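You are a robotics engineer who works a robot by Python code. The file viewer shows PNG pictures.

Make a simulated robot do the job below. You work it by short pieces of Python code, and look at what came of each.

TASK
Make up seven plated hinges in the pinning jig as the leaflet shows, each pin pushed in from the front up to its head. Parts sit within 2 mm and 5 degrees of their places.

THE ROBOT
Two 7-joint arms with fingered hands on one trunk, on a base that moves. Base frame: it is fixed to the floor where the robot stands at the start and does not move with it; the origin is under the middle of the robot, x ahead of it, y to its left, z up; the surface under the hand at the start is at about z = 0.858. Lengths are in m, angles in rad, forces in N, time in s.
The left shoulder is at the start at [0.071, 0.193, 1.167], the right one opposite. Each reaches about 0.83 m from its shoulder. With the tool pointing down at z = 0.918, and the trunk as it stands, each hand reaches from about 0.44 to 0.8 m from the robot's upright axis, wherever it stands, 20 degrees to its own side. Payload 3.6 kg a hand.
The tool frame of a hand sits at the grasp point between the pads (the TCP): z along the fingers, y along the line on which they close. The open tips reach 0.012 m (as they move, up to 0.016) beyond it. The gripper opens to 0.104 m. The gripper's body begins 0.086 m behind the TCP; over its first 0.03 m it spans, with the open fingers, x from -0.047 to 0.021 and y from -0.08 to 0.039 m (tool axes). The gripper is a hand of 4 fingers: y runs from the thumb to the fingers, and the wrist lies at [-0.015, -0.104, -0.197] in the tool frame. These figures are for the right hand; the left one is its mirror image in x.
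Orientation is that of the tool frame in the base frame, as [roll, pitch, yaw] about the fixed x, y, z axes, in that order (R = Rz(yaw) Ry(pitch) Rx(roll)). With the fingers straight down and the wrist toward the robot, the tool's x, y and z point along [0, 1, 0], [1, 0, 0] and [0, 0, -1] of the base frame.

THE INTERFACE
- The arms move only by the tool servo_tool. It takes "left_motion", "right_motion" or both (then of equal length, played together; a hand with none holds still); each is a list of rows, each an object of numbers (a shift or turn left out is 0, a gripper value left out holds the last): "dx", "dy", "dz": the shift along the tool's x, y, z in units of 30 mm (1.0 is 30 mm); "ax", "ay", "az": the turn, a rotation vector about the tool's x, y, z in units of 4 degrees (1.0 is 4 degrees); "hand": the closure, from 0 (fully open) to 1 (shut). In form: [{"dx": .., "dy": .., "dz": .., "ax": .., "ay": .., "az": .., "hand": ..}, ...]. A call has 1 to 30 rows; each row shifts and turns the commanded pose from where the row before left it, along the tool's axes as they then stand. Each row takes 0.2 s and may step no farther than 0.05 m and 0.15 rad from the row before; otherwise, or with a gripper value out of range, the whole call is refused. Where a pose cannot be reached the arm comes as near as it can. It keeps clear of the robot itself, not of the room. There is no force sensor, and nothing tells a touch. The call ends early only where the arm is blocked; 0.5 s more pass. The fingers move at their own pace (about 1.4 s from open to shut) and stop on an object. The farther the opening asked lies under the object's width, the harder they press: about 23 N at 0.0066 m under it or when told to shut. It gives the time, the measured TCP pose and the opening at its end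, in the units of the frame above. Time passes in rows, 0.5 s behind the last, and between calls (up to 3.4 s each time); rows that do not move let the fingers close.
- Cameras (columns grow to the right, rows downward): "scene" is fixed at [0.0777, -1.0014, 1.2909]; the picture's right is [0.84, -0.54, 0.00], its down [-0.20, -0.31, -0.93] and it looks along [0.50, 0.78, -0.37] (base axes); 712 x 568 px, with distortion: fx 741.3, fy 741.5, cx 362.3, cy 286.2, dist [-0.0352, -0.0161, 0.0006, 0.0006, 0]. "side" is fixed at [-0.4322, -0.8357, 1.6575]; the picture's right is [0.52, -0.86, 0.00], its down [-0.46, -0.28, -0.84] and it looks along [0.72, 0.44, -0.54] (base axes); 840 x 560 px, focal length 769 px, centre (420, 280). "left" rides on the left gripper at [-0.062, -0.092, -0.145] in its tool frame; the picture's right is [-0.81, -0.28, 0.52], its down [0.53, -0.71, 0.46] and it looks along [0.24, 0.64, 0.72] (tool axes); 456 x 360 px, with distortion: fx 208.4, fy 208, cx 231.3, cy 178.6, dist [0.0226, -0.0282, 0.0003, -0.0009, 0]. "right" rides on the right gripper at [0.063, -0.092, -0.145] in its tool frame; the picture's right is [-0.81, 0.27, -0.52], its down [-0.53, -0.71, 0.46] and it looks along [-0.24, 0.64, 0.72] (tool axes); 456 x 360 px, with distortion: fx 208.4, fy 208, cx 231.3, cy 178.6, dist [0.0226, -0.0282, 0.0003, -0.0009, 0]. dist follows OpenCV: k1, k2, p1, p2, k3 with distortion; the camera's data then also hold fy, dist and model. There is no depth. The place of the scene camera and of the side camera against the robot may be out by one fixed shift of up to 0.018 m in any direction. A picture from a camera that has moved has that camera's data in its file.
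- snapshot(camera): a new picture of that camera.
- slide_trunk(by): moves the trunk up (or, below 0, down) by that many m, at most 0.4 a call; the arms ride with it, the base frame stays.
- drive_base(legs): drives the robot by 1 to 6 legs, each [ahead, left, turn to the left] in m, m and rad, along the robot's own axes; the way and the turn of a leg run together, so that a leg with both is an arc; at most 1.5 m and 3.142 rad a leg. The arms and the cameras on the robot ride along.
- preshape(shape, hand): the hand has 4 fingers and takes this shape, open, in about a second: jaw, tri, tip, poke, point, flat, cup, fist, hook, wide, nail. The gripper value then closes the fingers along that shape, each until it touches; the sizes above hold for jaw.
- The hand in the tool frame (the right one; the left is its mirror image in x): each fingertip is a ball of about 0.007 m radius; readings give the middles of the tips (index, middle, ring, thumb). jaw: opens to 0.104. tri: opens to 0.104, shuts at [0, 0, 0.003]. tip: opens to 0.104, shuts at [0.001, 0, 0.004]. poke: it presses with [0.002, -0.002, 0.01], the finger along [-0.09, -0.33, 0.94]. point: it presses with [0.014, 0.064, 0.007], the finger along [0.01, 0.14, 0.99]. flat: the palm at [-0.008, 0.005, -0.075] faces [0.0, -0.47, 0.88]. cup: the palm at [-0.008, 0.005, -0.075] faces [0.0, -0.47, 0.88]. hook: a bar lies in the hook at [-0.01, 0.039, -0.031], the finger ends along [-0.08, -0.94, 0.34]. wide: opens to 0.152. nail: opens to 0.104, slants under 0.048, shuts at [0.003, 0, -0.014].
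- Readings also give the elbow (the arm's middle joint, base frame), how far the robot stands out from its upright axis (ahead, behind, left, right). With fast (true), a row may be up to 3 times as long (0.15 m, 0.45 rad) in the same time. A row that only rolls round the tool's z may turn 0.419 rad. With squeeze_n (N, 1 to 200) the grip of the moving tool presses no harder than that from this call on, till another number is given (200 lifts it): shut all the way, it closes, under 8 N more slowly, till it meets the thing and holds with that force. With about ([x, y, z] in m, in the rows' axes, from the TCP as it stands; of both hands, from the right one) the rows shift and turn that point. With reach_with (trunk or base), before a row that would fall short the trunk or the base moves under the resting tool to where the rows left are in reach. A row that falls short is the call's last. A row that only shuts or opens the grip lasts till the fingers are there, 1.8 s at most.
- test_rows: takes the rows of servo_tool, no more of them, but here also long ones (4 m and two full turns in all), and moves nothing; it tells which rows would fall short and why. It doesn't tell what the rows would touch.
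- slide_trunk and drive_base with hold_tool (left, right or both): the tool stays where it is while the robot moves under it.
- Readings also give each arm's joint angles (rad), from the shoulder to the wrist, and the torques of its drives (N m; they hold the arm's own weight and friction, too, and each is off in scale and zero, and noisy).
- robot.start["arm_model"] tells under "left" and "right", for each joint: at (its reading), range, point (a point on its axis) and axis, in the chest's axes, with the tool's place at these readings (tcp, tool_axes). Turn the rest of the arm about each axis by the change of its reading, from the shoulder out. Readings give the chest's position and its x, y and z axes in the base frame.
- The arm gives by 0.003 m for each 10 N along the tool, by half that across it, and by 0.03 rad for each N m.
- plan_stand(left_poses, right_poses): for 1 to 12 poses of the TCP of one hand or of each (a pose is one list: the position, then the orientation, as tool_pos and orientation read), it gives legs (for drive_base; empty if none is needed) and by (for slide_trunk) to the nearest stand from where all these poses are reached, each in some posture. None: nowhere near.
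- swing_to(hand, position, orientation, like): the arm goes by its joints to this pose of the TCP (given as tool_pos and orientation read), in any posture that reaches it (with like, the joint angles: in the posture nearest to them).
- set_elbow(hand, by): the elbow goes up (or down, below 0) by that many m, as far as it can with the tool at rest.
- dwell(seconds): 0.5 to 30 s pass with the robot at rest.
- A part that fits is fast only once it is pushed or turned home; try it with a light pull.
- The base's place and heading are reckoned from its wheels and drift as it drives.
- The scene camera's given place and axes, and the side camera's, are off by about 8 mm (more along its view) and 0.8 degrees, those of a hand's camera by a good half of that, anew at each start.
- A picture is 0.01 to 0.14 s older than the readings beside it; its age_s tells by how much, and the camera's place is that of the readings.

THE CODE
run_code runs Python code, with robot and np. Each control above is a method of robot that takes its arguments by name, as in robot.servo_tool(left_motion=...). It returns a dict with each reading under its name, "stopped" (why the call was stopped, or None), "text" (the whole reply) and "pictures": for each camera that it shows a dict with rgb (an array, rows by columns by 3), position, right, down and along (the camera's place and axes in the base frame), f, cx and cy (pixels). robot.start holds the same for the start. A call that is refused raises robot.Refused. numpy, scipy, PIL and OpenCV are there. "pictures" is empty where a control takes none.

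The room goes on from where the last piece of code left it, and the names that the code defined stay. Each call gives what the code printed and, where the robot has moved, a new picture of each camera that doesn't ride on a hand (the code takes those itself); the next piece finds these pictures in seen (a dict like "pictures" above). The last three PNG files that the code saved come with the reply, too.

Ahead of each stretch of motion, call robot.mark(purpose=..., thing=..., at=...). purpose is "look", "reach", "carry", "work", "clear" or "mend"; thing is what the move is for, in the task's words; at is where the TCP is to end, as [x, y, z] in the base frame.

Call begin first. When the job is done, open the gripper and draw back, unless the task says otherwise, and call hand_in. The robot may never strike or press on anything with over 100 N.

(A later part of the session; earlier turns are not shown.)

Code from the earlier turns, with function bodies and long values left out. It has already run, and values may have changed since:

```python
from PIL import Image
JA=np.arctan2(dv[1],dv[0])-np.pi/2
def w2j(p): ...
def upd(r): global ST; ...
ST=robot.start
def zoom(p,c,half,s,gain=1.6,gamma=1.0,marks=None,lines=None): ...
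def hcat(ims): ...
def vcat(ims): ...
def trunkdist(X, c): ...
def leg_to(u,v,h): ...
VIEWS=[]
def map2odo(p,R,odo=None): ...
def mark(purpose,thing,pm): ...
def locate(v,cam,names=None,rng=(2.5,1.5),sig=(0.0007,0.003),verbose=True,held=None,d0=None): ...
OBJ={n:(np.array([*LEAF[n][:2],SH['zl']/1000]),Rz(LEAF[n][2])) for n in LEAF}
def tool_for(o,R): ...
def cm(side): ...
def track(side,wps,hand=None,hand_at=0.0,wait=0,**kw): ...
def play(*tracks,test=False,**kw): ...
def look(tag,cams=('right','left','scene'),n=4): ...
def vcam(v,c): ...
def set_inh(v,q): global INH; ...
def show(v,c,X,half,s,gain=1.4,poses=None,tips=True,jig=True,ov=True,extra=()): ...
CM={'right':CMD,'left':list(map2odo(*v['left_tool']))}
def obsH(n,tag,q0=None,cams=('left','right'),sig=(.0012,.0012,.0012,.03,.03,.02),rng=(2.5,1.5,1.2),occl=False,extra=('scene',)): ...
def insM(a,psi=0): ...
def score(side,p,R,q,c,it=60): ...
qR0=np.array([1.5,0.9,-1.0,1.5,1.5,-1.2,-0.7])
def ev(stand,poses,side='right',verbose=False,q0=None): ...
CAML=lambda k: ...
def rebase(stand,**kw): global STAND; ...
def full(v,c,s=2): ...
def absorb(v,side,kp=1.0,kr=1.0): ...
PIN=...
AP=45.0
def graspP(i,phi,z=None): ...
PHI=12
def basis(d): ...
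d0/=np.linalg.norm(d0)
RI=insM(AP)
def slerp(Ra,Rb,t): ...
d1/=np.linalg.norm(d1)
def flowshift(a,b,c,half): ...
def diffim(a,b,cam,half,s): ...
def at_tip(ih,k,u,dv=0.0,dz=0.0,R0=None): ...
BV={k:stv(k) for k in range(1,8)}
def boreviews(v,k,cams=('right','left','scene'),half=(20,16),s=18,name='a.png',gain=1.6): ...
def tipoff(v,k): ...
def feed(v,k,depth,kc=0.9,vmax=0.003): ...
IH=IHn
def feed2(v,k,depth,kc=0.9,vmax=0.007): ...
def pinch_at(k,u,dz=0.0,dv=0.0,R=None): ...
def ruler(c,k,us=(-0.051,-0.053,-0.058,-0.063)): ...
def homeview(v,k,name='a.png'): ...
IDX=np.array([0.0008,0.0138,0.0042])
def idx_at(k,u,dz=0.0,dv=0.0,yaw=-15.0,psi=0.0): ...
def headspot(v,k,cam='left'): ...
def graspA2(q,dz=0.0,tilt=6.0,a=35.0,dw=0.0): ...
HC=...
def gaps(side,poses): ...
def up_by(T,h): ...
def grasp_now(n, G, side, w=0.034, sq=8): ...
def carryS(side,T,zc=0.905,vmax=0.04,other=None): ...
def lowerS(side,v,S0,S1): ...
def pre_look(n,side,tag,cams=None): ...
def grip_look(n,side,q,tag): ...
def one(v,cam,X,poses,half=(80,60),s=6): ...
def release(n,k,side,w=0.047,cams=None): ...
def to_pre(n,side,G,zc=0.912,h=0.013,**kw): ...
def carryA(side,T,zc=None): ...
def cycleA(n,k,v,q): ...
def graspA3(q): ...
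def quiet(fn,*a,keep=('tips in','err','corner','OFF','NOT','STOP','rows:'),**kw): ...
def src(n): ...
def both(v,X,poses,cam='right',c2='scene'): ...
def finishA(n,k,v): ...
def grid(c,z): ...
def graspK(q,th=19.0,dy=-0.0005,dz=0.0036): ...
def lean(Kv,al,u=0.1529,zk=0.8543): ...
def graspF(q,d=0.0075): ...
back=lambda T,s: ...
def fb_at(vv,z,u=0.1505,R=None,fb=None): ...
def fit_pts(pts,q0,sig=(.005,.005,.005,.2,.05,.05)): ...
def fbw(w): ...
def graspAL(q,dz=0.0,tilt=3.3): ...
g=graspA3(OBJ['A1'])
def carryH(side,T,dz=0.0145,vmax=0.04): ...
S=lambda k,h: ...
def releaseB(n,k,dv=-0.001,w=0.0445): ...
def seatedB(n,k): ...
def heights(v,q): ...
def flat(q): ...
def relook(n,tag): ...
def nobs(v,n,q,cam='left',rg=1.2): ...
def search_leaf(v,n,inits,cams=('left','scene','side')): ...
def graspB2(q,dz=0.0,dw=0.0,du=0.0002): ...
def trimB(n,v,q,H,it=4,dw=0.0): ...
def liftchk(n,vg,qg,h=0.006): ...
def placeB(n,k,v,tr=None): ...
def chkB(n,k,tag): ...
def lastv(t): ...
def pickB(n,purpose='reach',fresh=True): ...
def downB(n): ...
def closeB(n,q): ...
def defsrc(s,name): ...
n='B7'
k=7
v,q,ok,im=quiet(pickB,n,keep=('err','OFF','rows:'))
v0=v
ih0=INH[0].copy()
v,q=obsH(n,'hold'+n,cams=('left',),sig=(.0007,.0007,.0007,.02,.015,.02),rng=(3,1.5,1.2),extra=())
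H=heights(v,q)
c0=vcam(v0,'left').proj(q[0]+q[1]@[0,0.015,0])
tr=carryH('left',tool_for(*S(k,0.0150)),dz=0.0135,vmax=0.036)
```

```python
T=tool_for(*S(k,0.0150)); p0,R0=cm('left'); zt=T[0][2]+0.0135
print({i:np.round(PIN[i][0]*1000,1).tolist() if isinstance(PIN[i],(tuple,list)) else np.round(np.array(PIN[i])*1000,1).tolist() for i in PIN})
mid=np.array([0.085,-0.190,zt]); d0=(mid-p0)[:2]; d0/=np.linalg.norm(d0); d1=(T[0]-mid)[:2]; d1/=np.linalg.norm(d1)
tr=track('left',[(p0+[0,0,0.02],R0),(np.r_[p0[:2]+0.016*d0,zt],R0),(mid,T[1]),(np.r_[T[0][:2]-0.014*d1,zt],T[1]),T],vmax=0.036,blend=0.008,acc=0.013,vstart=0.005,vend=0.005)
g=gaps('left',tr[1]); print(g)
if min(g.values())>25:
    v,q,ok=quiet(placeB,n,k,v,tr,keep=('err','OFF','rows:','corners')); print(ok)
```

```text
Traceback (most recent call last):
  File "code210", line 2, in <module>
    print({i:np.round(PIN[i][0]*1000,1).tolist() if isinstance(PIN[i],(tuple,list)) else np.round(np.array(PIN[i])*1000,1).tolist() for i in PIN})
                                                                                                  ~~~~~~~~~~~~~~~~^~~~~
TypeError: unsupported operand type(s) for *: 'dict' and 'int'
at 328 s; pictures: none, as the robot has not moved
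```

```python
T=tool_for(*S(k,0.0150)); p0,R0=cm('left'); zt=T[0][2]+0.0135
print(PIN)
mid=np.array([0.085,-0.190,zt]); d0=(mid-p0)[:2]; d0/=np.linalg.norm(d0); d1=(T[0]-mid)[:2]; d1/=np.linalg.norm(d1)
tr=track('left',[(p0+[0,0,0.02],R0),(np.r_[p0[:2]+0.016*d0,zt],R0),(mid,T[1]),(np.r_[T[0][:2]-0.014*d1,zt],T[1]),T],vmax=0.036,blend=0.008,acc=0.013,vstart=0.005,vend=0.005)
g=gaps('left',tr[1]); print(g)
if min(g.values())>25:
    v,q,ok=quiet(placeB,n,k,v,tr,keep=('err','OFF','rows:','corners')); print(ok)
```

```text
{2: {'head': array([ 0.1351503 , -0.27540988,  0.9611    ]), 'foot': array([ 0.13569683, -0.27532573,  0.8898    ])}, 3: {'head': array([ 0.17475256, -0.27589746,  0.9611    ]), 'foot': array([ 0.17570446, -0.27540506,  0.8898    ])}, 4: {'head': array([ 0.21575531, -0.27480031,  0.9611    ]), 'foot': array([ 0.21573585, -0.27549036,  0.8898    ])}, 5: {'head': array([ 0.25555391, -0.27508864,  0.9611    ]), 'foot': array([ 0.25547283, -0.27555104,  0.8898    ])}, 6: {'head': array([ 0.29599699, -0.27475988,  0.9611    ]), 'foot': array([ 0.29605166, -0.27540322,  0.8898    ])}, 7: {'head': array([ 0.33574612, -0.2751168 ,  0.9611    ]), 'foot': array([ 0.33588966, -0.27558155,  0.8898    ])}}
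{'post': 92, 'pins': 34}
13 rows: every row is in reach
err hov [-0.58 -2.4  -0.82] [ 1.5 -0.9  0.6] width 36.4 obs 87 z [ 3.5  3.  -2.1]
err mid [ 0.49 -0.67  0.49] [ 2.3 -0.2  0.1] width 36.4 obs 121 z [ 3.5  2.9 -2.1]
err low [-0.6  -0.28  0.99] [ 2.4 -0.4 -1.1] width 35.4 obs 122 z [ 3.3  2.6 -2.2]
plate corners over the rails [-0.5 -0.4  0.3  0.4] [[-8.7, -278.6, 894.8], [8.2, -279.1, 893.9], [1.3, -217.6, 891.1]]
err seated obs 120
True
at 335 s; pictures: scene, side, a.png, b.png
```

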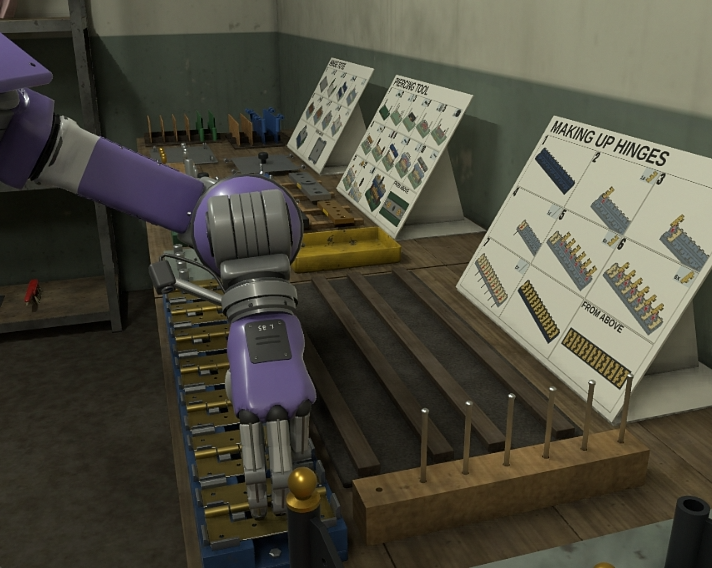

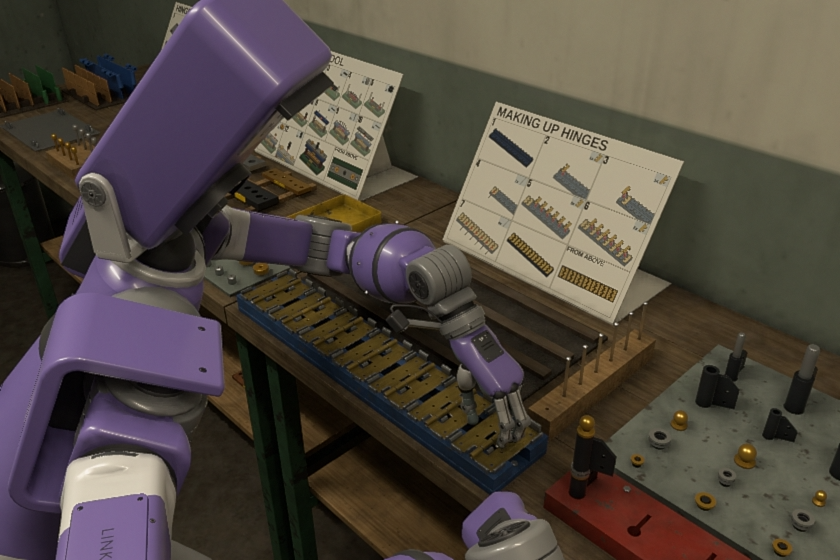

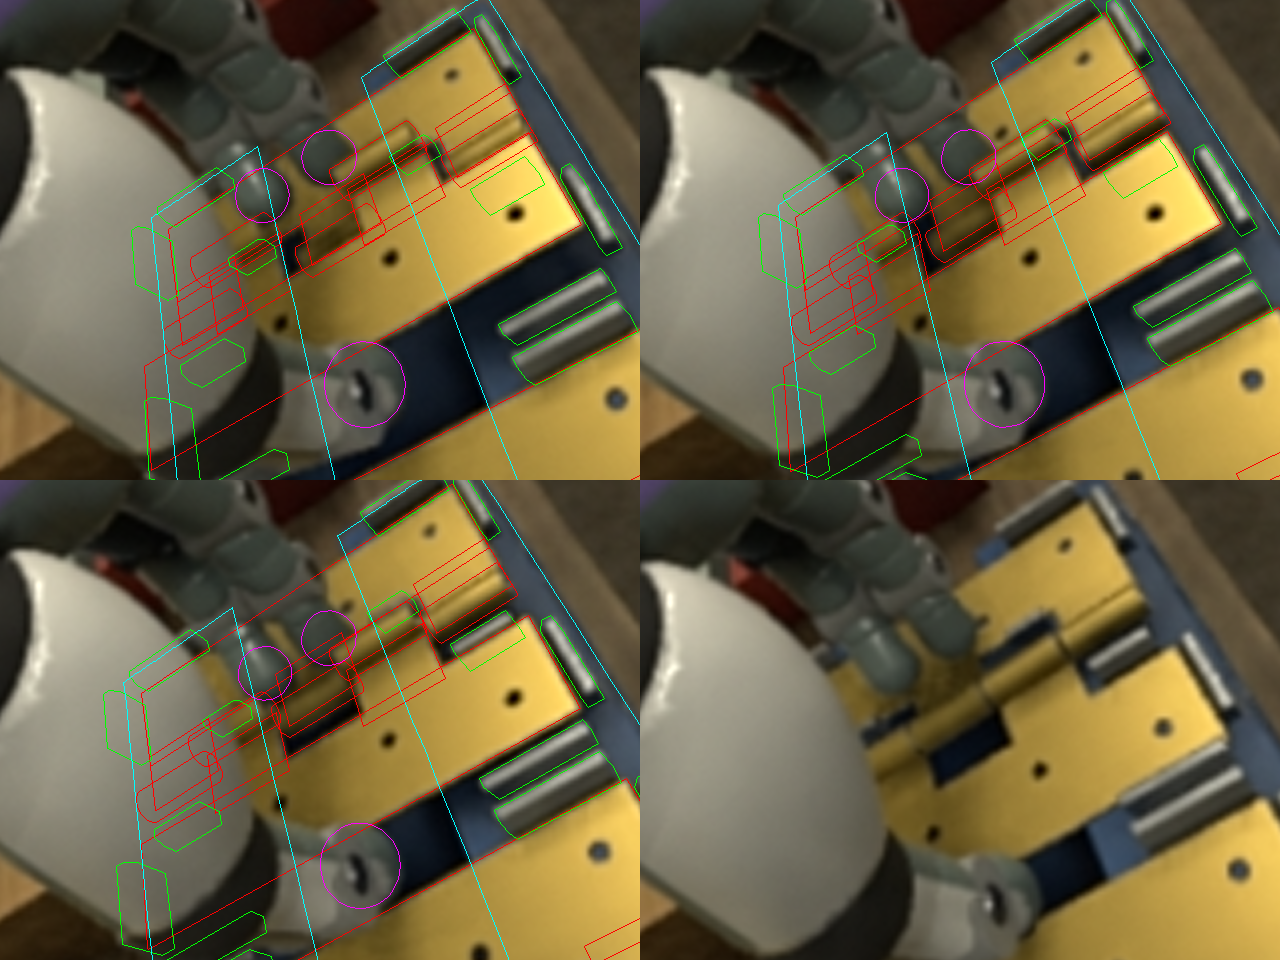

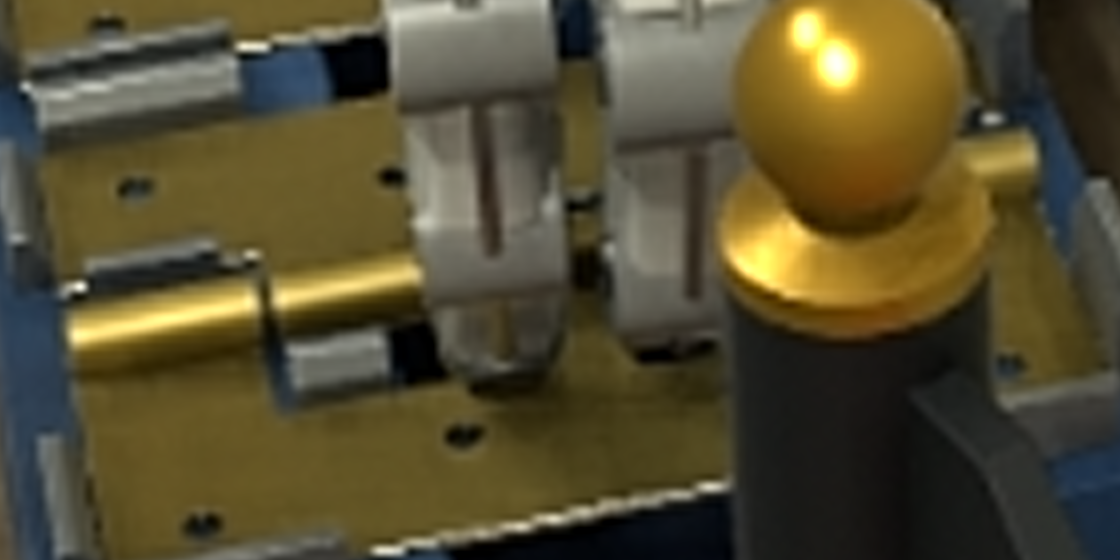

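```python
import inspect
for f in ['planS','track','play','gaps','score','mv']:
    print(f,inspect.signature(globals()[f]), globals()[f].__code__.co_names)
print(ST['right_joint angles'],ST['left_joint angles'],qR0,IDX)
print({k_:val for k_,val in ST.items() if 'chest' in k_ or 'robot' in k_ or 'trunk' in k_ or 'stands' in k_})
print([ (x['tag'],x['stand']) for x in VIEWS if 'in' in x['tag'].lower() or 'P' in x['tag']])
def pinposes(k):
    G=graspP(k,PHI); Tu=(G[0]+[0,0,0.05],G[1])
    return [G,Tu,at_tip(IH,k,-0.067,dz=0.03),at_tip(IH,k,-0.055),at_tip(IH,k,-0.014),pinch_at(k,-0.131,R=RI),idx_at(k,-0.125),idx_at(k,-0.0605,0.003,0.001)]
for st in [(-0.48,-0.05,0),(-0.50,-0.05,0),(-0.52,-0.05,0),(-0.50,0.0,0),(-0.50,-0.1,0),(-0.5,0.05,-0.2),(-0.48,0.05,-0.3),(-0.406,-0.005,-0.535),(-0.5,-0.1,0.2)]:
    print(st,[ev(st,pinposes(k)) for k in range(2,8)],[ev(st,[CAML(k)],'left',q0=np.array(ST['left_joint angles'])) for k in range(2,8)])
```

```text
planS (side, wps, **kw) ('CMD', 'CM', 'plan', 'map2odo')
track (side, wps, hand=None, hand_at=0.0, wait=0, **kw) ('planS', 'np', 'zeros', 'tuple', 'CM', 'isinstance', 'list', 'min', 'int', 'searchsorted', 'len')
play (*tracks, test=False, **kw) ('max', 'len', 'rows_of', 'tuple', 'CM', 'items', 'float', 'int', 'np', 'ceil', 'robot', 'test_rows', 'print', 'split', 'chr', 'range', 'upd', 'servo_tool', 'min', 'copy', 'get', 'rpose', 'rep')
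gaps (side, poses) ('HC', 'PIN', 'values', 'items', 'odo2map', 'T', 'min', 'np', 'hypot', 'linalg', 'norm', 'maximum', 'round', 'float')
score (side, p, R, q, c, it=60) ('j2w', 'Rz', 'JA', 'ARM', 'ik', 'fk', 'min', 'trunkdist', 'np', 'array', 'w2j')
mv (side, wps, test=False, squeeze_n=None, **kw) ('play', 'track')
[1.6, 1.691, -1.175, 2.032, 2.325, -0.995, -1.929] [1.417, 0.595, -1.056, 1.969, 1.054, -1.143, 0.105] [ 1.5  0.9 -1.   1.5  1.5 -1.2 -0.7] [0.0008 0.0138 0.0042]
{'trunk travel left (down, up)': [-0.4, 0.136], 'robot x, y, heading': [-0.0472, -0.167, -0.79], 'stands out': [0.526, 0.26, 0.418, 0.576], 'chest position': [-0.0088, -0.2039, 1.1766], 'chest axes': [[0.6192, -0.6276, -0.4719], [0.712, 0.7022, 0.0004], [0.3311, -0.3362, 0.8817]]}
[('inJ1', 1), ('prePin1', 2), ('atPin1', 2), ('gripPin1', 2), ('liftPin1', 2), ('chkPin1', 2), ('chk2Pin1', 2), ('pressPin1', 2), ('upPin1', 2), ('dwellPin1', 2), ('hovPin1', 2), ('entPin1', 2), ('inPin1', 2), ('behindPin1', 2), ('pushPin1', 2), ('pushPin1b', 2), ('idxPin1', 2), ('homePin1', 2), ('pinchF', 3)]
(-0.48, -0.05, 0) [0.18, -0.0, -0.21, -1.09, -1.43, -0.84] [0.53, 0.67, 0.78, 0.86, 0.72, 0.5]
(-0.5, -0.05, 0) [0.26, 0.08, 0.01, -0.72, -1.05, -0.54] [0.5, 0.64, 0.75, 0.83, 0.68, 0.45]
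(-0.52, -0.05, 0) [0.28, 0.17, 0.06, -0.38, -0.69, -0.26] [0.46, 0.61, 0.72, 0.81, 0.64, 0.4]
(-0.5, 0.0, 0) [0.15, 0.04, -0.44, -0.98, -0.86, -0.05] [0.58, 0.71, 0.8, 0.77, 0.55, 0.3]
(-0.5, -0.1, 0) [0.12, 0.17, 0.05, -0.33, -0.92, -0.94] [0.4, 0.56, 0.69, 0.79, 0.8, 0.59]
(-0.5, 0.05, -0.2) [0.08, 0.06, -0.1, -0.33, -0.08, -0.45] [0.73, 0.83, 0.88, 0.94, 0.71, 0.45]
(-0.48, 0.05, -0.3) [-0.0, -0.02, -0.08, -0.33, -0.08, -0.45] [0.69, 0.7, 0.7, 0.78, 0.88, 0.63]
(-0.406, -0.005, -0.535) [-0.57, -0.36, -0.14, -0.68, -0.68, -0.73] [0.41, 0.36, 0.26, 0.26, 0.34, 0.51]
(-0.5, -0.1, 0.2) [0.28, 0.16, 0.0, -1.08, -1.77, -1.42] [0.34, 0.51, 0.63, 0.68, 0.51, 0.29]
at 335 s; pictures: none, as the robot has not moved
```

```python
print(np.round(RI,3)); print([ (j['range']) for j in robot.start['arm_model']['right']['joints']] if 'joints' in robot.start['arm_model']['right'] else robot.start['arm_model']['right'])
for k in (2,4,6):
    print('k',k); ev((-0.50,-0.05,0),pinposes(k),verbose=True)
for t in ('prePin1','hovPin1','behindPin1','homePin1'):
    x=lastv(t); print(t,x['st']['right_joint angles'],x['st']['robot x, y, heading'],np.round(w2j(np.r_[x['st']['robot x, y, heading'][:2],0]),3),x['st']['robot x, y, heading'][2]-JA, x['st']['chest position'])
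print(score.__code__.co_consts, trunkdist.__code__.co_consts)
```

```text
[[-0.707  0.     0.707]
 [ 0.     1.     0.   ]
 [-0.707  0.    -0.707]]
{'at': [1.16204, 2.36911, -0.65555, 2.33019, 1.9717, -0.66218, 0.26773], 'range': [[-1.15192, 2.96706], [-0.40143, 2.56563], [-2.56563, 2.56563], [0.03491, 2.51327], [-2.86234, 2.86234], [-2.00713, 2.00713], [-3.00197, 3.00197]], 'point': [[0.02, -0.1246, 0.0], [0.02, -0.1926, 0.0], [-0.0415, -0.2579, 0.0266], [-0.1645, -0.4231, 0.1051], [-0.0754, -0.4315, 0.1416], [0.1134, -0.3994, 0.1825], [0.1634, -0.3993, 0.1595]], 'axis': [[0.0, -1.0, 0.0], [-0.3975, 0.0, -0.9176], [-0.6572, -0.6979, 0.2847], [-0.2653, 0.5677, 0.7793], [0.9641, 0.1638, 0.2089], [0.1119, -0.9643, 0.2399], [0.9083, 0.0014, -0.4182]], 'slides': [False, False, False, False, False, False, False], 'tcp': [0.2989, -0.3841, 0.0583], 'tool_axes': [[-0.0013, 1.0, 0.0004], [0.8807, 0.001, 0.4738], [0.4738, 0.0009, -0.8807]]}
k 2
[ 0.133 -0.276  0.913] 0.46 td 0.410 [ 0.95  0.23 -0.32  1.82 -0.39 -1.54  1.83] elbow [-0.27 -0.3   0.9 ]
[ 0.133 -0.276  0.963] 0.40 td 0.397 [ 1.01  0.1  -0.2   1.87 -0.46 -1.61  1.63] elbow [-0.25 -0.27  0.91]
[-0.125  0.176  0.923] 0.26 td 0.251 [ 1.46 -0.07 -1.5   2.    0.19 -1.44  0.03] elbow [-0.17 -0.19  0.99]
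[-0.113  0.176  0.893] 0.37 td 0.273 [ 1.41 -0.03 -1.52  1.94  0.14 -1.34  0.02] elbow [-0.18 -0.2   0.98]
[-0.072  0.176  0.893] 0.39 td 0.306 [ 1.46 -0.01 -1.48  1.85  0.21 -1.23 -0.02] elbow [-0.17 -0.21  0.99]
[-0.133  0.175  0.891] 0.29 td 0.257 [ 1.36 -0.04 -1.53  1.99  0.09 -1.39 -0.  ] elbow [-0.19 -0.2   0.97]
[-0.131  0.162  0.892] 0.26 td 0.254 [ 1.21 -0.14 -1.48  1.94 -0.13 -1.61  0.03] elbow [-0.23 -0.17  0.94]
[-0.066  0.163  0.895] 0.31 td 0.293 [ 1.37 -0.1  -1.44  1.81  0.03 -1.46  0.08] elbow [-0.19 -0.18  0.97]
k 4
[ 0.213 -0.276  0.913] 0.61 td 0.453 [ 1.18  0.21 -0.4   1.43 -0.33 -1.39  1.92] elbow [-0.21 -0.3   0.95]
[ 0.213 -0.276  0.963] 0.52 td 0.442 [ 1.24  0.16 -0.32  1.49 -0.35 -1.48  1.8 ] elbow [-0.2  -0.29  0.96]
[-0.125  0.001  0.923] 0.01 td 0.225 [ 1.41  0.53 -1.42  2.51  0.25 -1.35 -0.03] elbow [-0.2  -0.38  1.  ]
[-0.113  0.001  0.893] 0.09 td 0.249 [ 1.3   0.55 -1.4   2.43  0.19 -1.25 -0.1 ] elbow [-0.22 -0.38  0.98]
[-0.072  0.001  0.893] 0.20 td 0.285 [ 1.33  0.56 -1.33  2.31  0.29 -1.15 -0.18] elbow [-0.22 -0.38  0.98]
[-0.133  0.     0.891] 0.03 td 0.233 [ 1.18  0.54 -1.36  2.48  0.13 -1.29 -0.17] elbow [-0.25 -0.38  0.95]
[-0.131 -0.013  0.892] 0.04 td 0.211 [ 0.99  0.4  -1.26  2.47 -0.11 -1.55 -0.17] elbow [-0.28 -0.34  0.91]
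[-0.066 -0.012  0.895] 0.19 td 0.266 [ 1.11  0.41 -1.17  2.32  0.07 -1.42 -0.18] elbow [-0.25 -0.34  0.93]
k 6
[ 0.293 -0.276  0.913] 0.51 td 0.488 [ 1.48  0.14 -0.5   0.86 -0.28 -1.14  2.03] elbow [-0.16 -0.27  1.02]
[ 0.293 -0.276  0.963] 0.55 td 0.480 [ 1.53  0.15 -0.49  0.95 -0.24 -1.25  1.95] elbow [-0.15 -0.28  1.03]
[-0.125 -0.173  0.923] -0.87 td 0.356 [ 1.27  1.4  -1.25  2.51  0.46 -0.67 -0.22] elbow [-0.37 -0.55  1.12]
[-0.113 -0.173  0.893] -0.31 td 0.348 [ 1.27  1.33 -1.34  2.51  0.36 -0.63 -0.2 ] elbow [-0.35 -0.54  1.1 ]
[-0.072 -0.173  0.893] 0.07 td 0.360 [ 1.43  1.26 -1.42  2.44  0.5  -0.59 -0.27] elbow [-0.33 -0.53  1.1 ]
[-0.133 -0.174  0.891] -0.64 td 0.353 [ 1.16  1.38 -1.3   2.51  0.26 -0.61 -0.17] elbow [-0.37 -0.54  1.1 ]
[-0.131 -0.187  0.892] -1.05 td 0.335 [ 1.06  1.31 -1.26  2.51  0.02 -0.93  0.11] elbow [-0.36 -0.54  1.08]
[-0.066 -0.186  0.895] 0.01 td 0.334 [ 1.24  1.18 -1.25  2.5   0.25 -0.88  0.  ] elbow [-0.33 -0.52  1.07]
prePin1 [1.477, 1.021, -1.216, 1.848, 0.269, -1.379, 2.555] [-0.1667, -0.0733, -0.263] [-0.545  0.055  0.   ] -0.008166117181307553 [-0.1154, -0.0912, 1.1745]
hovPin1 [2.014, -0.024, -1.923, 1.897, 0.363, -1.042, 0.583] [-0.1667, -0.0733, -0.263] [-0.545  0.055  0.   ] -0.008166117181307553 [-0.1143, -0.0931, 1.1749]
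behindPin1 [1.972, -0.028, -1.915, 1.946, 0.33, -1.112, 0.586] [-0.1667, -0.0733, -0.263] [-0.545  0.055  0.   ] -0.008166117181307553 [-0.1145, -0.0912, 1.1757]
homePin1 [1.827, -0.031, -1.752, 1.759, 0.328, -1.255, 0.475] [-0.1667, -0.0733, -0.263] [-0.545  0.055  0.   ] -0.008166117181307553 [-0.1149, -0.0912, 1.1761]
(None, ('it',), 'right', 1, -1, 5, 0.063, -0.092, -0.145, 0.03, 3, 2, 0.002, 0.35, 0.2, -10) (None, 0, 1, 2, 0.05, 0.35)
at 335 s; pictures: none, as the robot has not moved
```

```python
import itertools,time
t0=time.time()
def keyposes(k,phi=PHI):
    G=graspP(k,phi)
    return [G,at_tip(IH,k,-0.067,dz=0.02),idx_at(k,-0.125),idx_at(k,-0.0605,0.003,0.001)]
res=[]
for u,vv,h in itertools.product((-0.42,-0.47,-0.52,-0.57),(-0.35,-0.25,-0.15,-0.05,0.05,0.15,0.25),(-0.6,-0.3,0,0.3)):
    st=(u,vv,h); r7=ev(st,keyposes(7)); 
    if r7>-0.1: res.append((st,[ev(st,keyposes(k)) for k in range(2,7)]+[r7]))
    if time.time()-t0>100: print('cut',st); break
for r in res: print(r)
print(time.time()-t0)
```

```text
((-0.42, 0.05, -0.3), [-0.26, -0.28, -0.98, -1.42, -0.83, 0.06])
((-0.42, 0.05, 0), [-0.27, -0.96, -2.37, -2.52, -1.35, 0.01])
((-0.42, 0.05, 0.3), [-0.41, -1.88, -4.81, -2.24, -1.12, 0.07])
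((-0.42, 0.15, -0.3), [-0.28, -1.07, -1.39, -0.68, 0.1, -0.04])
((-0.42, 0.15, 0), [-1.15, -2.55, -2.36, -1.15, 0.05, 0.34])
((-0.42, 0.15, 0.3), [-2.1, -4.37, -2.37, -0.8, 0.11, 0.42])
((-0.42, 0.25, 0), [-2.71, -3.62, -0.96, 0.09, 0.38, 0.25])
((-0.42, 0.25, 0.3), [-4.09, -2.23, -0.65, 0.15, 0.38, 0.42])
((-0.47, 0.05, 0), [-0.06, -0.4, -1.26, -1.6, -0.82, 0.08])
((-0.47, 0.05, 0.3), [-0.17, -1.46, -2.82, -2.37, -0.84, 0.1])
((-0.47, 0.15, 0), [-0.54, -1.33, -1.55, -0.65, 0.11, 0.03])
((-0.47, 0.15, 0.3), [-1.68, -2.95, -1.97, -0.65, 0.14, 0.44])
((-0.47, 0.25, 0.3), [-2.93, -1.88, -0.49, 0.18, 0.35, -0.0])
((-0.52, 0.05, 0.3), [0.05, -0.79, -1.53, -1.45, -0.47, 0.16])
((-0.52, 0.15, 0.3), [-0.94, -1.61, -1.38, -0.25, 0.2, -0.02])
29.69084143638611
at 335 s; pictures: none, as the robot has not moved
```

```python
t0=time.time()
def insposes(k,psi): 
    R=insM(AP,psi); return [at_tip(IH,k,-0.064,dz=0.01,R0=R),at_tip(IH,k,-0.014,R0=R)]
for st in [(-0.52,-0.05,0),(-0.52,-0.15,0),(-0.50,-0.2,0.0),(-0.48,-0.3,0.0),(-0.52,-0.12,-0.2),(-0.52,0.0,0.0),(-0.52,0.05,0.2),(-0.45,0.22,0.15)]:
    print(st,'pick',[max(ev(st,[graspP(i,ph)]) for ph in (12,-10)) for i in (2,5,6,7)])
    for psi in (-45,0,25,45):
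        print('   psi',psi,[ev(st,insposes(k,psi)) for k in range(2,8)])
print(time.time()-t0)
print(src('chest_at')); print(HC if not isinstance(HC,dict) else {k_:np.round(val,3).tolist() for k_,val in HC.items()})
```

```text
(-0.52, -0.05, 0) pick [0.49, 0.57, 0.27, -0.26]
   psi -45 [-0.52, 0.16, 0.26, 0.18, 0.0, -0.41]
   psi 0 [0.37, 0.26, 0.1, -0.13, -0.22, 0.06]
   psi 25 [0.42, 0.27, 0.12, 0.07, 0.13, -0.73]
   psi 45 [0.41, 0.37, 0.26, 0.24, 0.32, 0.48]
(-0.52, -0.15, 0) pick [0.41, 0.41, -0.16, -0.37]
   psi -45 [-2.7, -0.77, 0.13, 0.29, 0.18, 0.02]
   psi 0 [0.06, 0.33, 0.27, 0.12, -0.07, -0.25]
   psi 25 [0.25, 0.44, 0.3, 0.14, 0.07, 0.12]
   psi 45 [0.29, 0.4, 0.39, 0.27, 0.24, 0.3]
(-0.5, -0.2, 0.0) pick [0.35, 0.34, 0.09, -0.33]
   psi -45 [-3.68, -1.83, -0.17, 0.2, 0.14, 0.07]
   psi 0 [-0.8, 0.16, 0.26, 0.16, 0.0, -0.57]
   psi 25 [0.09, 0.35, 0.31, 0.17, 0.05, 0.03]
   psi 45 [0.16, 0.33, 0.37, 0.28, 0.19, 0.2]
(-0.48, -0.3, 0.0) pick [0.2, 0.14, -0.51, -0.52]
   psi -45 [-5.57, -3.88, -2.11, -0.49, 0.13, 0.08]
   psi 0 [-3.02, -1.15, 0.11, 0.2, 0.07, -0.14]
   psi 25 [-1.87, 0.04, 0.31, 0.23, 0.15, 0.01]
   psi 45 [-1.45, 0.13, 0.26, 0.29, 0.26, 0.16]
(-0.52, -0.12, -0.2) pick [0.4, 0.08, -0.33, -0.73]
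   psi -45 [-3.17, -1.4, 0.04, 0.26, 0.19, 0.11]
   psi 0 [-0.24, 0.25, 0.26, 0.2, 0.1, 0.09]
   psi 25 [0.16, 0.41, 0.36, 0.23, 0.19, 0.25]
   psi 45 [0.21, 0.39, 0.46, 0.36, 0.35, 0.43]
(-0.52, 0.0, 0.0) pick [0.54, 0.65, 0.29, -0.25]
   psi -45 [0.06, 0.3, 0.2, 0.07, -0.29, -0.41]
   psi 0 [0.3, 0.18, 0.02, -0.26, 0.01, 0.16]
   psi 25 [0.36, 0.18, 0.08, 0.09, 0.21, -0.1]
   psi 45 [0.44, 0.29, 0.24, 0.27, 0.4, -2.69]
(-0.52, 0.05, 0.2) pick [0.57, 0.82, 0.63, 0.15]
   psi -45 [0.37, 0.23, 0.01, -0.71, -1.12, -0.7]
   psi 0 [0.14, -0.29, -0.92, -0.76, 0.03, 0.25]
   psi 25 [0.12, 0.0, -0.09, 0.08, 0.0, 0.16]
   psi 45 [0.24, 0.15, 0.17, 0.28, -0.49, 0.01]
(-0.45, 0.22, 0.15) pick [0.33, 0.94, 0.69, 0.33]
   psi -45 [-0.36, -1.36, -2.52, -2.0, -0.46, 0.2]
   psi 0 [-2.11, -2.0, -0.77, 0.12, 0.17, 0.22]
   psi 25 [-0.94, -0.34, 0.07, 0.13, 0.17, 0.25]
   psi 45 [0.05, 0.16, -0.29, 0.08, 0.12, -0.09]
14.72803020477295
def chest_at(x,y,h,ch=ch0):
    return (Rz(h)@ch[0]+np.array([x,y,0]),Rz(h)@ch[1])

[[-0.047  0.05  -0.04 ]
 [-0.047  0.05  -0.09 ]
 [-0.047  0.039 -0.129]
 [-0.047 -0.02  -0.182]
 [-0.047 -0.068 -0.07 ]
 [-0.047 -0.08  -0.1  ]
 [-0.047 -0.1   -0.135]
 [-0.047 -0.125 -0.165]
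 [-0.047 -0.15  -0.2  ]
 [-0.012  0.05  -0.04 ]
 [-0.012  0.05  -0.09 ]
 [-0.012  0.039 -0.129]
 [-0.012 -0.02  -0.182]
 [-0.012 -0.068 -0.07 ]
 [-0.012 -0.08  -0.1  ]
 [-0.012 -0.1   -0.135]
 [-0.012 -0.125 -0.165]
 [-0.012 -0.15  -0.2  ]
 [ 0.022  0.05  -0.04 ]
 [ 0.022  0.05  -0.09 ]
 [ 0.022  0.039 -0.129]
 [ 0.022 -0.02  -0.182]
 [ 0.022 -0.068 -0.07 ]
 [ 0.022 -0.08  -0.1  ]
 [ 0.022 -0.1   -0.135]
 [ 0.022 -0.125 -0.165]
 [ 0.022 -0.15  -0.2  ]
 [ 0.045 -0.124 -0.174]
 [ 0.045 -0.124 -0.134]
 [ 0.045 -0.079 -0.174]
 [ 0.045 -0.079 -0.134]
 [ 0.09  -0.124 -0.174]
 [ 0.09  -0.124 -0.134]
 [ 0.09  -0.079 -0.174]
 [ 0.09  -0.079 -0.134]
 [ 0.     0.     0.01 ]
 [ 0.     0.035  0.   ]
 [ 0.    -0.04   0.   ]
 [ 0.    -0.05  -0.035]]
at 335 s; pictures: none, as the robot has not moved
```

```python
t0=time.time()
def insposes(k,psi): 
    R=insM(AP,psi); return [at_tip(IH,k,-0.064,dz=0.01,R0=R),idx_at(k,-0.131,0,0,0,psi),idx_at(k,-0.0605,0.003,0,0,psi)]
out=[]
for st in itertools.product((-0.53,-0.56,-0.59),(-0.08,-0.03,0.02,0.07),(-0.15,0,0.15)):
    pk=[ev(st,[graspP(i,PHI)]) for i in (2,4,5)]
    if min(pk[:2])<0.1: continue
    ins=[ev(st,insposes(k,-35)) for k in (2,3,4,5)]
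    out.append((min(pk+ins),min(pk[:2]+ins[:3]),st,pk,ins))
for r in sorted(out,reverse=True)[:6]: print(r)
print()
for r in sorted(out,key=lambda r:-r[1])[:4]: print(r)
print(time.time()-t0)
out2=[]
for st in itertools.product((-0.43,-0.47),(0.18,0.24,0.30,0.36),(0,0.15,0.3)):
    pk=[ev(st,[graspP(i,0)]) for i in (5,7)]
    if min(pk)<0.1: continue
    ins=[ev(st,insposes(k,-35)) for k in (5,6,7)]
    out2.append((min(pk+ins),min(pk+ins[1:]),st,pk,ins))
for r in sorted(out2,reverse=True)[:5]: print(r)
print()
for r in sorted(out2,key=lambda r:-r[1])[:4]: print(r)
print(time.time()-t0, vcam(v,'scene').__dict__ if hasattr(vcam(v,'scene'),'__dict__') else '')
```

```text
(0.13, 0.13, (-0.59, -0.08, 0.15), [0.56, 0.63, 0.23], [0.13, 0.41, 0.42, 0.2])
(0.11, 0.12, (-0.56, -0.08, 0.15), [0.5, 0.65, 0.58], [0.12, 0.38, 0.34, 0.11])
(0.11, 0.11, (-0.56, -0.03, 0), [0.59, 0.6, 0.3], [0.11, 0.38, 0.31, 0.12])
(0.1, 0.28, (-0.59, -0.03, 0.15), [0.61, 0.69, 0.27], [0.3, 0.48, 0.28, 0.1])
(0.05, 0.19, (-0.56, 0.02, 0), [0.65, 0.68, 0.29], [0.26, 0.34, 0.19, 0.05])
(0.05, 0.1, (-0.53, 0.02, -0.15), [0.63, 0.57, 0.3], [0.1, 0.22, 0.18, 0.05])

(0.1, 0.28, (-0.59, -0.03, 0.15), [0.61, 0.69, 0.27], [0.3, 0.48, 0.28, 0.1])
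(-0.16, 0.28, (-0.59, 0.02, 0), [0.72, 0.41, -0.16], [0.28, 0.46, 0.28, 0.15])
(-0.21, 0.21, (-0.56, 0.07, -0.15), [0.72, 0.37, -0.21], [0.27, 0.31, 0.21, 0.11])
(0.01, 0.2, (-0.56, -0.03, 0.15), [0.54, 0.73, 0.6], [0.27, 0.4, 0.2, 0.01])
21.282877445220947
(-0.16, -0.16, (-0.43, 0.3, 0.3), [0.48, 0.24], [-0.05, 0.22, -0.16])
(-0.9, 0.03, (-0.47, 0.24, 0.3), [0.68, 0.12], [-0.9, 0.12, 0.03])
(-1.24, 0.05, (-0.43, 0.24, 0), [0.86, 0.1], [-1.24, 0.05, 0.34])
(-1.28, -0.3, (-0.43, 0.24, 0.3), [0.39, 0.59], [-1.28, 0.06, -0.3])
(-1.39, 0.05, (-0.43, 0.24, 0.15), [0.86, 0.43], [-1.39, 0.05, 0.12])

(-1.24, 0.05, (-0.43, 0.24, 0), [0.86, 0.1], [-1.24, 0.05, 0.34])
(-1.39, 0.05, (-0.43, 0.24, 0.15), [0.86, 0.43], [-1.39, 0.05, 0.12])
(-0.9, 0.03, (-0.47, 0.24, 0.3), [0.68, 0.12], [-0.9, 0.12, 0.03])
(-0.16, -0.16, (-0.43, 0.3, 0.3), [0.48, 0.24], [-0.05, 0.22, -0.16])
27.926573514938354 {'C': array([-0.07089125, -0.77456265,  1.28056197]), 'R': array([[ 0.95584815, -0.29382012, -0.00490465],
       [-0.11086441, -0.34510381, -0.9319938 ],
       [ 0.27214592,  0.8913883 , -0.36244103]]), 'fx': 741.3, 'fy': 741.5, 'cx': 362.3, 'cy': 286.2, 'd': array([-0.0352, -0.0161,  0.0006,  0.0006,  0.    ])}
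at 335 s; pictures: none, as the robot has not moved
```

```python
t0=time.time()
def insposes(k,psi): 
    R=insM(AP,psi); yaw=-15 if psi>-20 else 0
    return [at_tip(IH,k,-0.064,dz=0.01,R0=R),idx_at(k,-0.131,0,0,yaw,psi),idx_at(k,-0.0605,0.003,0,yaw,psi)]
for name,grid,pins,sts in (('A',itertools.product((-0.56,-0.6,-0.64),(-0.25,-0.15,-0.05,0.05),(-0.2,0,0.2)),(2,4),(5,6,7)),('B',itertools.product((-0.46,-0.49,-0.52),(-0.17,-0.1,-0.03,0.04),(0.1,0.25,0.4)),(5,7),(2,3,4))):
    out={0:[],-35:[]}
    for st in grid:
        pk=[ev(st,[graspP(i,PHI)]) for i in pins]
        if min(pk)<0.12: continue
        for psi in out:
            ins=[ev(st,insposes(k,psi)) for k in sts]; out[psi].append((min(pk+ins),st,pk,ins))
    for psi in out:
        for r in sorted(out[psi],reverse=True)[:4]: print(name,psi,r)
    print(time.time()-t0)
```

```text
A 0 (0.13, (-0.64, 0.05, 0.2), [0.82, 0.15], [0.13, 0.23, 0.41])
A 0 (0.13, (-0.64, -0.05, 0.2), [0.69, 0.25], [0.14, 0.13, 0.21])
A 0 (0.11, (-0.56, 0.05, -0.2), [0.64, 0.27], [0.11, 0.18, 0.34])
A 0 (0.11, (-0.56, -0.05, -0.2), [0.49, 0.27], [0.16, 0.11, 0.16])
A -35 (0.18, (-0.6, -0.25, 0.2), [0.41, 0.19], [0.49, 0.39, 0.18])
A -35 (0.17, (-0.64, -0.05, 0.2), [0.69, 0.25], [0.26, 0.17, 0.17])
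A -35 (0.15, (-0.56, 0.05, -0.2), [0.64, 0.27], [0.16, 0.15, 0.23])
A -35 (0.15, (-0.6, 0.05, 0), [0.78, 0.25], [0.16, 0.15, 0.25])
13.576218366622925
B 0 (0.13, (-0.52, -0.17, 0.4), [0.55, 0.5], [0.3, 0.24, 0.13])
B 0 (0.06, (-0.49, -0.17, 0.4), [0.49, 0.68], [0.26, 0.2, 0.06])
B 0 (0.06, (-0.49, -0.17, 0.25), [0.52, 0.52], [0.11, 0.26, 0.06])
B 0 (0.04, (-0.52, -0.1, 0.25), [0.64, 0.32], [0.33, 0.21, 0.04])
B -35 (0.15, (-0.52, -0.1, 0.4), [0.58, 0.6], [0.29, 0.38, 0.15])
B -35 (0.13, (-0.52, -0.1, 0.25), [0.64, 0.32], [0.13, 0.37, 0.2])
B -35 (0.09, (-0.52, -0.17, 0.4), [0.55, 0.5], [0.09, 0.34, 0.34])
B -35 (0.07, (-0.49, -0.1, 0.4), [0.51, 0.72], [0.24, 0.28, 0.07])
36.6182074546814
at 335 s; pictures: none, as the robot has not moved
```

```python
cur=(-0.406,-0.005,-0.535)
print('cur pick',[[ev(cur,[graspP(i,ph)]) for ph in (12,30)] for i in (2,3,4)])
for psi in (0,-35): print('cur ins',psi,[ev(cur,insposes(k,psi)) for k in range(2,8)])
t0=time.time()
for name,grid,pins,sts in (('A',itertools.product((-0.58,-0.61,-0.64),(-0.25,-0.18,-0.12),(0.1,0.2,0.33)),(2,4),(5,6,7)),('B',itertools.product((-0.52,-0.54,-0.56),(-0.16,-0.12,-0.08),(0.25,0.33,0.42)),(5,7),(2,3,4))):
    out=[]
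    for st in grid:
        pk=[ev(st,[graspP(i,PHI)]) for i in pins]
        if min(pk)<0.12: continue
        ins=[ev(st,insposes(k,-35)) for k in sts]; out.append((min(pk+ins),st,pk,ins))
    for r in sorted(out,reverse=True)[:6]: print(name,r)
print(time.time()-t0)
```

```text
cur pick [[0.48, 0.67], [0.44, 0.6], [0.39, 0.53]]
cur ins 0 [-0.56, -0.38, -0.14, -0.77, -0.77, 0.0]
cur ins -35 [-1.34, -0.25, -0.35, -0.25, -0.72, -0.6]
A (0.16, (-0.58, -0.25, 0.1), [0.35, 0.16], [0.36, 0.42, 0.19])
A (0.12, (-0.58, -0.25, 0.2), [0.4, 0.39], [0.47, 0.34, 0.12])
A (0.12, (-0.61, -0.12, 0.1), [0.55, 0.3], [0.39, 0.21, 0.12])
A (0.12, (-0.64, -0.12, 0.2), [0.61, 0.12], [0.4, 0.23, 0.16])
A (0.11, (-0.61, -0.25, 0.33), [0.47, 0.43], [0.47, 0.32, 0.11])
A (0.11, (-0.64, -0.18, 0.33), [0.57, 0.33], [0.45, 0.24, 0.11])
B (0.23, (-0.54, -0.12, 0.42), [0.62, 0.41], [0.29, 0.41, 0.23])
B (0.2, (-0.52, -0.12, 0.42), [0.57, 0.61], [0.26, 0.4, 0.2])
B (0.18, (-0.54, -0.12, 0.33), [0.65, 0.2], [0.18, 0.42, 0.3])
B (0.17, (-0.52, -0.08, 0.25), [0.65, 0.35], [0.19, 0.34, 0.17])
B (0.17, (-0.54, -0.08, 0.33), [0.68, 0.26], [0.3, 0.41, 0.17])
B (0.17, (-0.54, -0.16, 0.42), [0.6, 0.34], [0.17, 0.42, 0.37])
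15.312391519546509
at 335 s; pictures: none, as the robot has not moved
```

```python
print([k_ for k_ in ST if 'right' in k_])
kk=[k_ for k_ in ST if 'right' in k_ and 'tip' in k_][0]
for t in ('prePin1','hovPin1','behindPin1','homePin1'):
    x=lastv(t); print(t,x['st'][kk],x['st']['right_grip_width'])
tp=np.array(lastv('homePin1')['st'][kk])
for psi,yaw in ((0,-15),(-20,-10),(-35,0),(-35,10),(-35,15)):
    p,R=idx_at(5,-0.0605,0.003,0.001,yaw,psi); print(psi,yaw,np.round((tp@R.T+p-[0,BV[5],0])*1000,1).tolist())
x=lastv('hovPin1'); x2=lastv('homePin1')
vcat([hcat([Image.fromarray(np.clip(np.asarray(y[c],float)*1.4,0,255).astype(np.uint8)).resize((684,540)) for c in ('right','left')]) for y in (x,x2)]).save('a.png')
```

```text
['right_tool_pos', 'right_orientation', 'right_grip_width', 'right_shape', 'right_fingertips', 'right_joint angles', 'right_joint torques', 'right_elbow']
prePin1 [[-0.0003, 0.0157, 0.0037], [-0.0081, -0.0041, -0.0467], [-0.0242, -0.0071, -0.0546], [-0.0001, -0.0176, 0.0029]] 0.0167
hovPin1 [[0.0021, 0.006, 0.0051], [-0.0082, -0.0029, -0.0556], [-0.0246, -0.0065, -0.062], [0.0006, -0.0093, 0.0029]] 0.0
behindPin1 [[0.0025, 0.0047, 0.0036], [-0.0092, -0.0044, -0.0479], [-0.025, -0.007, -0.0566], [0.0001, -0.0077, 0.0031]] 0.0001
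homePin1 [[0.0, 0.012, 0.0032], [-0.0098, -0.0029, -0.0464], [-0.0253, -0.0076, -0.0559], [0.0002, -0.0159, 0.003]] 0.0136
0 -15 [[-61.1, -0.7, 892.3], [-92.1, -7.8, 934.3], [-89.3, -13.4, 951.9], [-68.6, -27.6, 892.3]]
-20 -10 [[-60.9, -0.2, 892.8], [-88.5, 5.0, 937.4], [-84.0, 5.9, 955.6], [-65.7, -26.0, 902.3]]
-35 0 [[-60.6, 0.3, 893.1], [-88.8, 12.1, 936.0], [-84.5, 18.4, 953.2], [-60.9, -22.6, 909.1]]
-35 10 [[-60.5, 0.2, 893.1], [-90.3, 7.1, 936.0], [-87.2, 14.0, 953.2], [-56.8, -22.3, 909.1]]
-35 15 [[-60.4, 0.2, 893.1], [-90.7, 4.4, 936.0], [-88.2, 11.6, 953.2], [-54.8, -21.9, 909.1]]
Traceback (most recent call last):
  File "code220", line 9, in <module>
    vcat([hcat([Image.fromarray(np.clip(np.asarray(y[c],float)*1.4,0,255).astype(np.uint8)).resize((684,540)) for c in ('right','left')]) for y in (x,x2)]).save('a.png')
                                        ~~~~~~~~~~^^^^^^^^^^^^
TypeError: float() argument must be a string or a real number, not 'dict'
at 335 s; pictures: none, as the robot has not moved
```

```python
SA=(-0.63,-0.06,0.18); PSI=-35
print([ev(SA,[graspP(i,PHI)]) for i in (2,3,4)],[ev(SA,insposes(k,PSI)) for k in (5,6,7)])
p0,R0=cm('left'); mark('clear','two-knuckle leaf',p0+[-0.02,0.02,0.075])
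first=map2odo(p0+[0,-0.0010,0.0008],R0); keep=[x.copy() for x in CM['left']]; CM['left'][0],CM['left'][1]=first
tr=track('left',[(p0+[0,-0.0015,0.02],R0),(p0+[-0.02,0.02,0.075],R0)],vmax=0.03,blend=0.008,acc=0.012,vstart=0.004,vend=0.008)
CM['left'][0],CM['left'][1]=keep; tr=('left',[first]+tr[1],{})
print(gaps('left',tr[1])); play(tr)
v=look('allB',('scene','side','left'),n=5)
print(leg_to(*SA))
full(v,'scene').save('b.png') if False else None
show(v,'scene',[0,-0.12,0.885],(130,130),4.5,ov=False,gain=1.5).save('a.png')
```

```text
[0.67, 0.69, 0.33] [0.26, 0.15, 0.14]
{'post': 90, 'pins': 86}
left t 336.3 tcp [ -23.9 -232.7  971.7] meas-cmd mm [-4.7 -6.8  1.8] mrad [  0.4  -4.  -24.9] width 47.4 elbow [0.05 0.14 1.05]
   q [1.53, 0.63, -0.97, 2.12, 1.16, -1.3, 0.23] tips [[-9.0, 30.4, 3.2], [8.1, 31.2, 4.7], [0.3, -31.4, 4.1]]
[[-0.21578580623716767, -0.09553541837143233, 0.7151661171813075]]
at 336 s; pictures: scene, side, a.png
```

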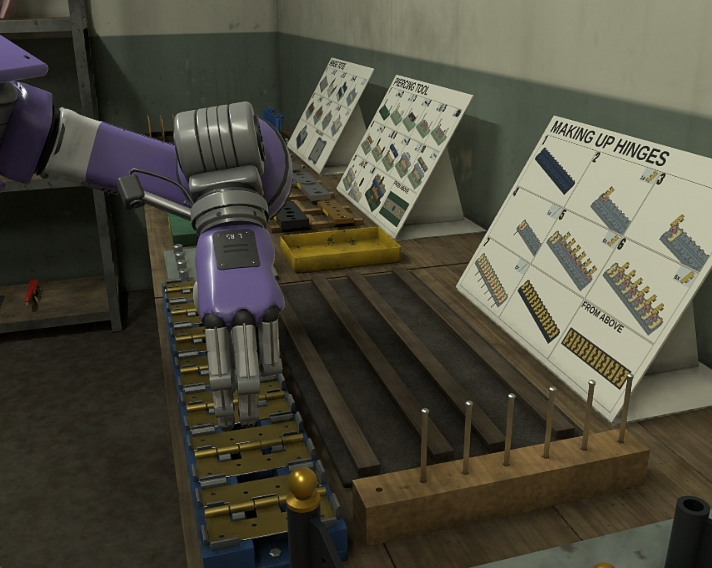

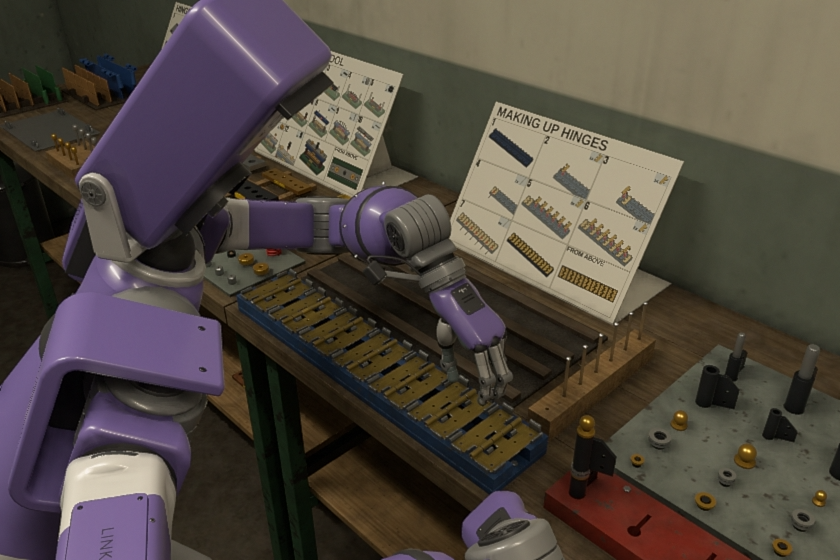

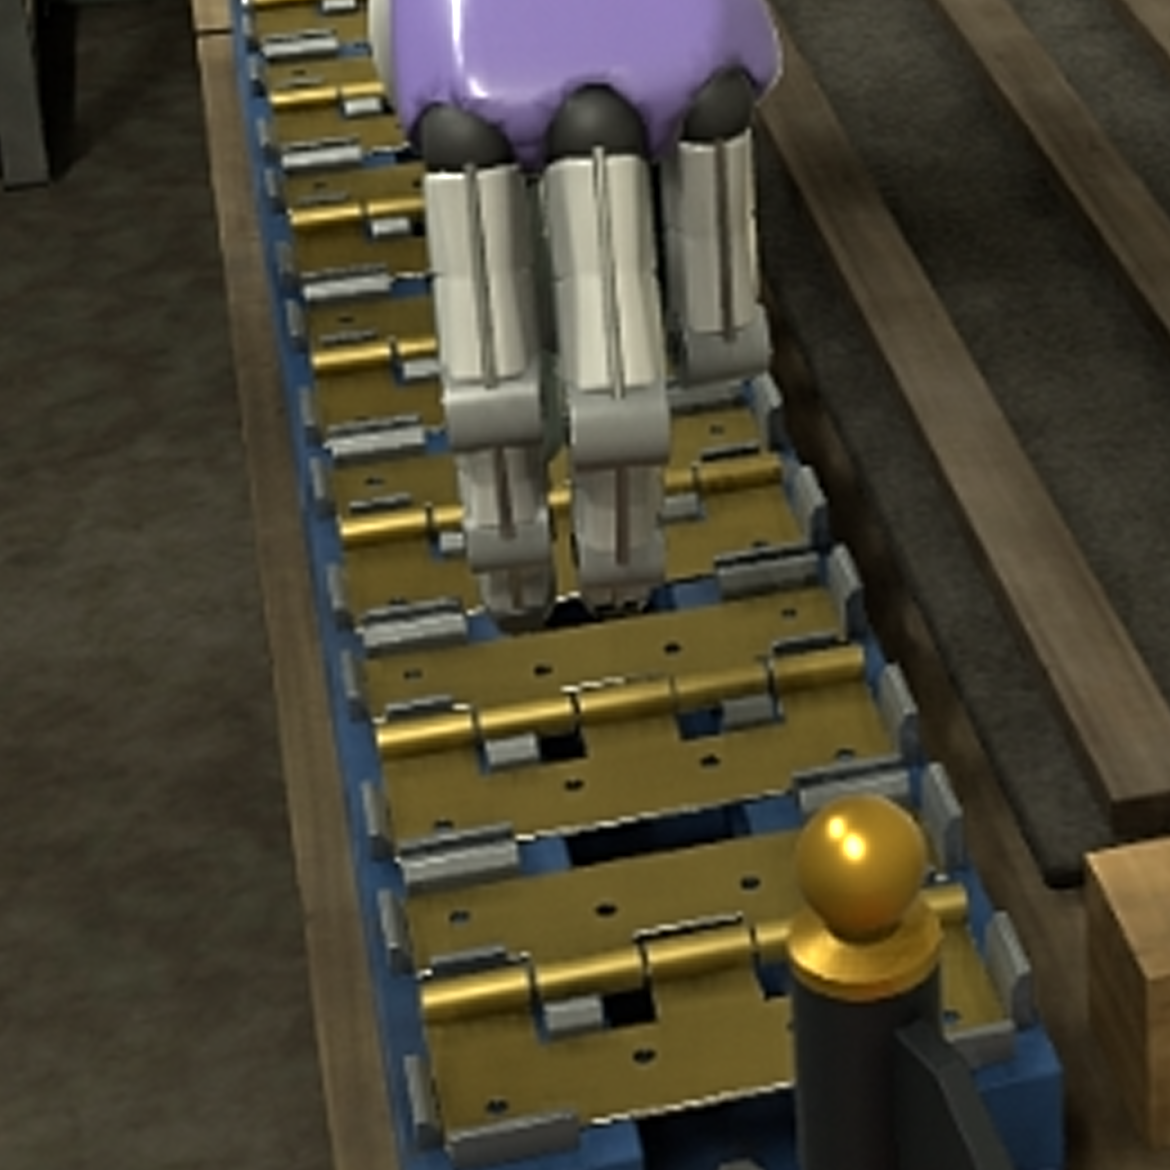

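```python
HS='right'
mark('reach','pin',graspP(2,PHI)[0])
rebase(SA)
v=look('standA',('right','left','scene','side'),n=4)
for s_ in ('right','left'): locate(v,s_,rng=(10,6,3,1.5),sig=(0.006,0.012))
hcat([full(v,'right'),full(v,'left')]).save('a.png')
```

```text
right t 338.7 tcp [-161.2 -276.7  988.4] meas-cmd mm [ -2.3 -14.   -1.5] mrad [  5.   -1.7 -19. ] width 46.7 elbow [-0.46 -0.54  1.18]
   q [1.6, 1.69, -1.18, 2.03, 2.32, -1.0, -1.93] tips [[0.5, 30.0, 4.5], [-9.4, -4.4, -46.5], [0.2, -30.9, 2.8]]
left t 338.7 tcp [-187.    29.2  970.4] meas-cmd mm [  1.4 -10.4   0.5] mrad [  1.1  -0.4 -23.9] width 47.4 elbow [-0.4   0.35  1.04]
   q [1.53, 0.63, -0.97, 2.12, 1.16, -1.3, 0.22] tips [[-9.0, 30.4, 3.2], [8.1, 31.2, 4.7], [0.3, -31.4, 4.1]]
base [-0.624 -0.058  0.   ] 11.45
right seen-prior mm [-4.17 -3.36 -1.03] mrad [ 10.9  -4.2 -15.1] sd [2.5  1.54 3.27 7.6  9.37 7.51] n 45 16 rms 2.10
left seen-prior mm [  3.48 -14.03   0.1 ] mrad [  0.7  -0.  -18.8] sd [0.45 0.67 0.93 1.6  4.53 2.3 ] n 95 233 rms 1.17
at 339 s; pictures: scene, side, a.png
```

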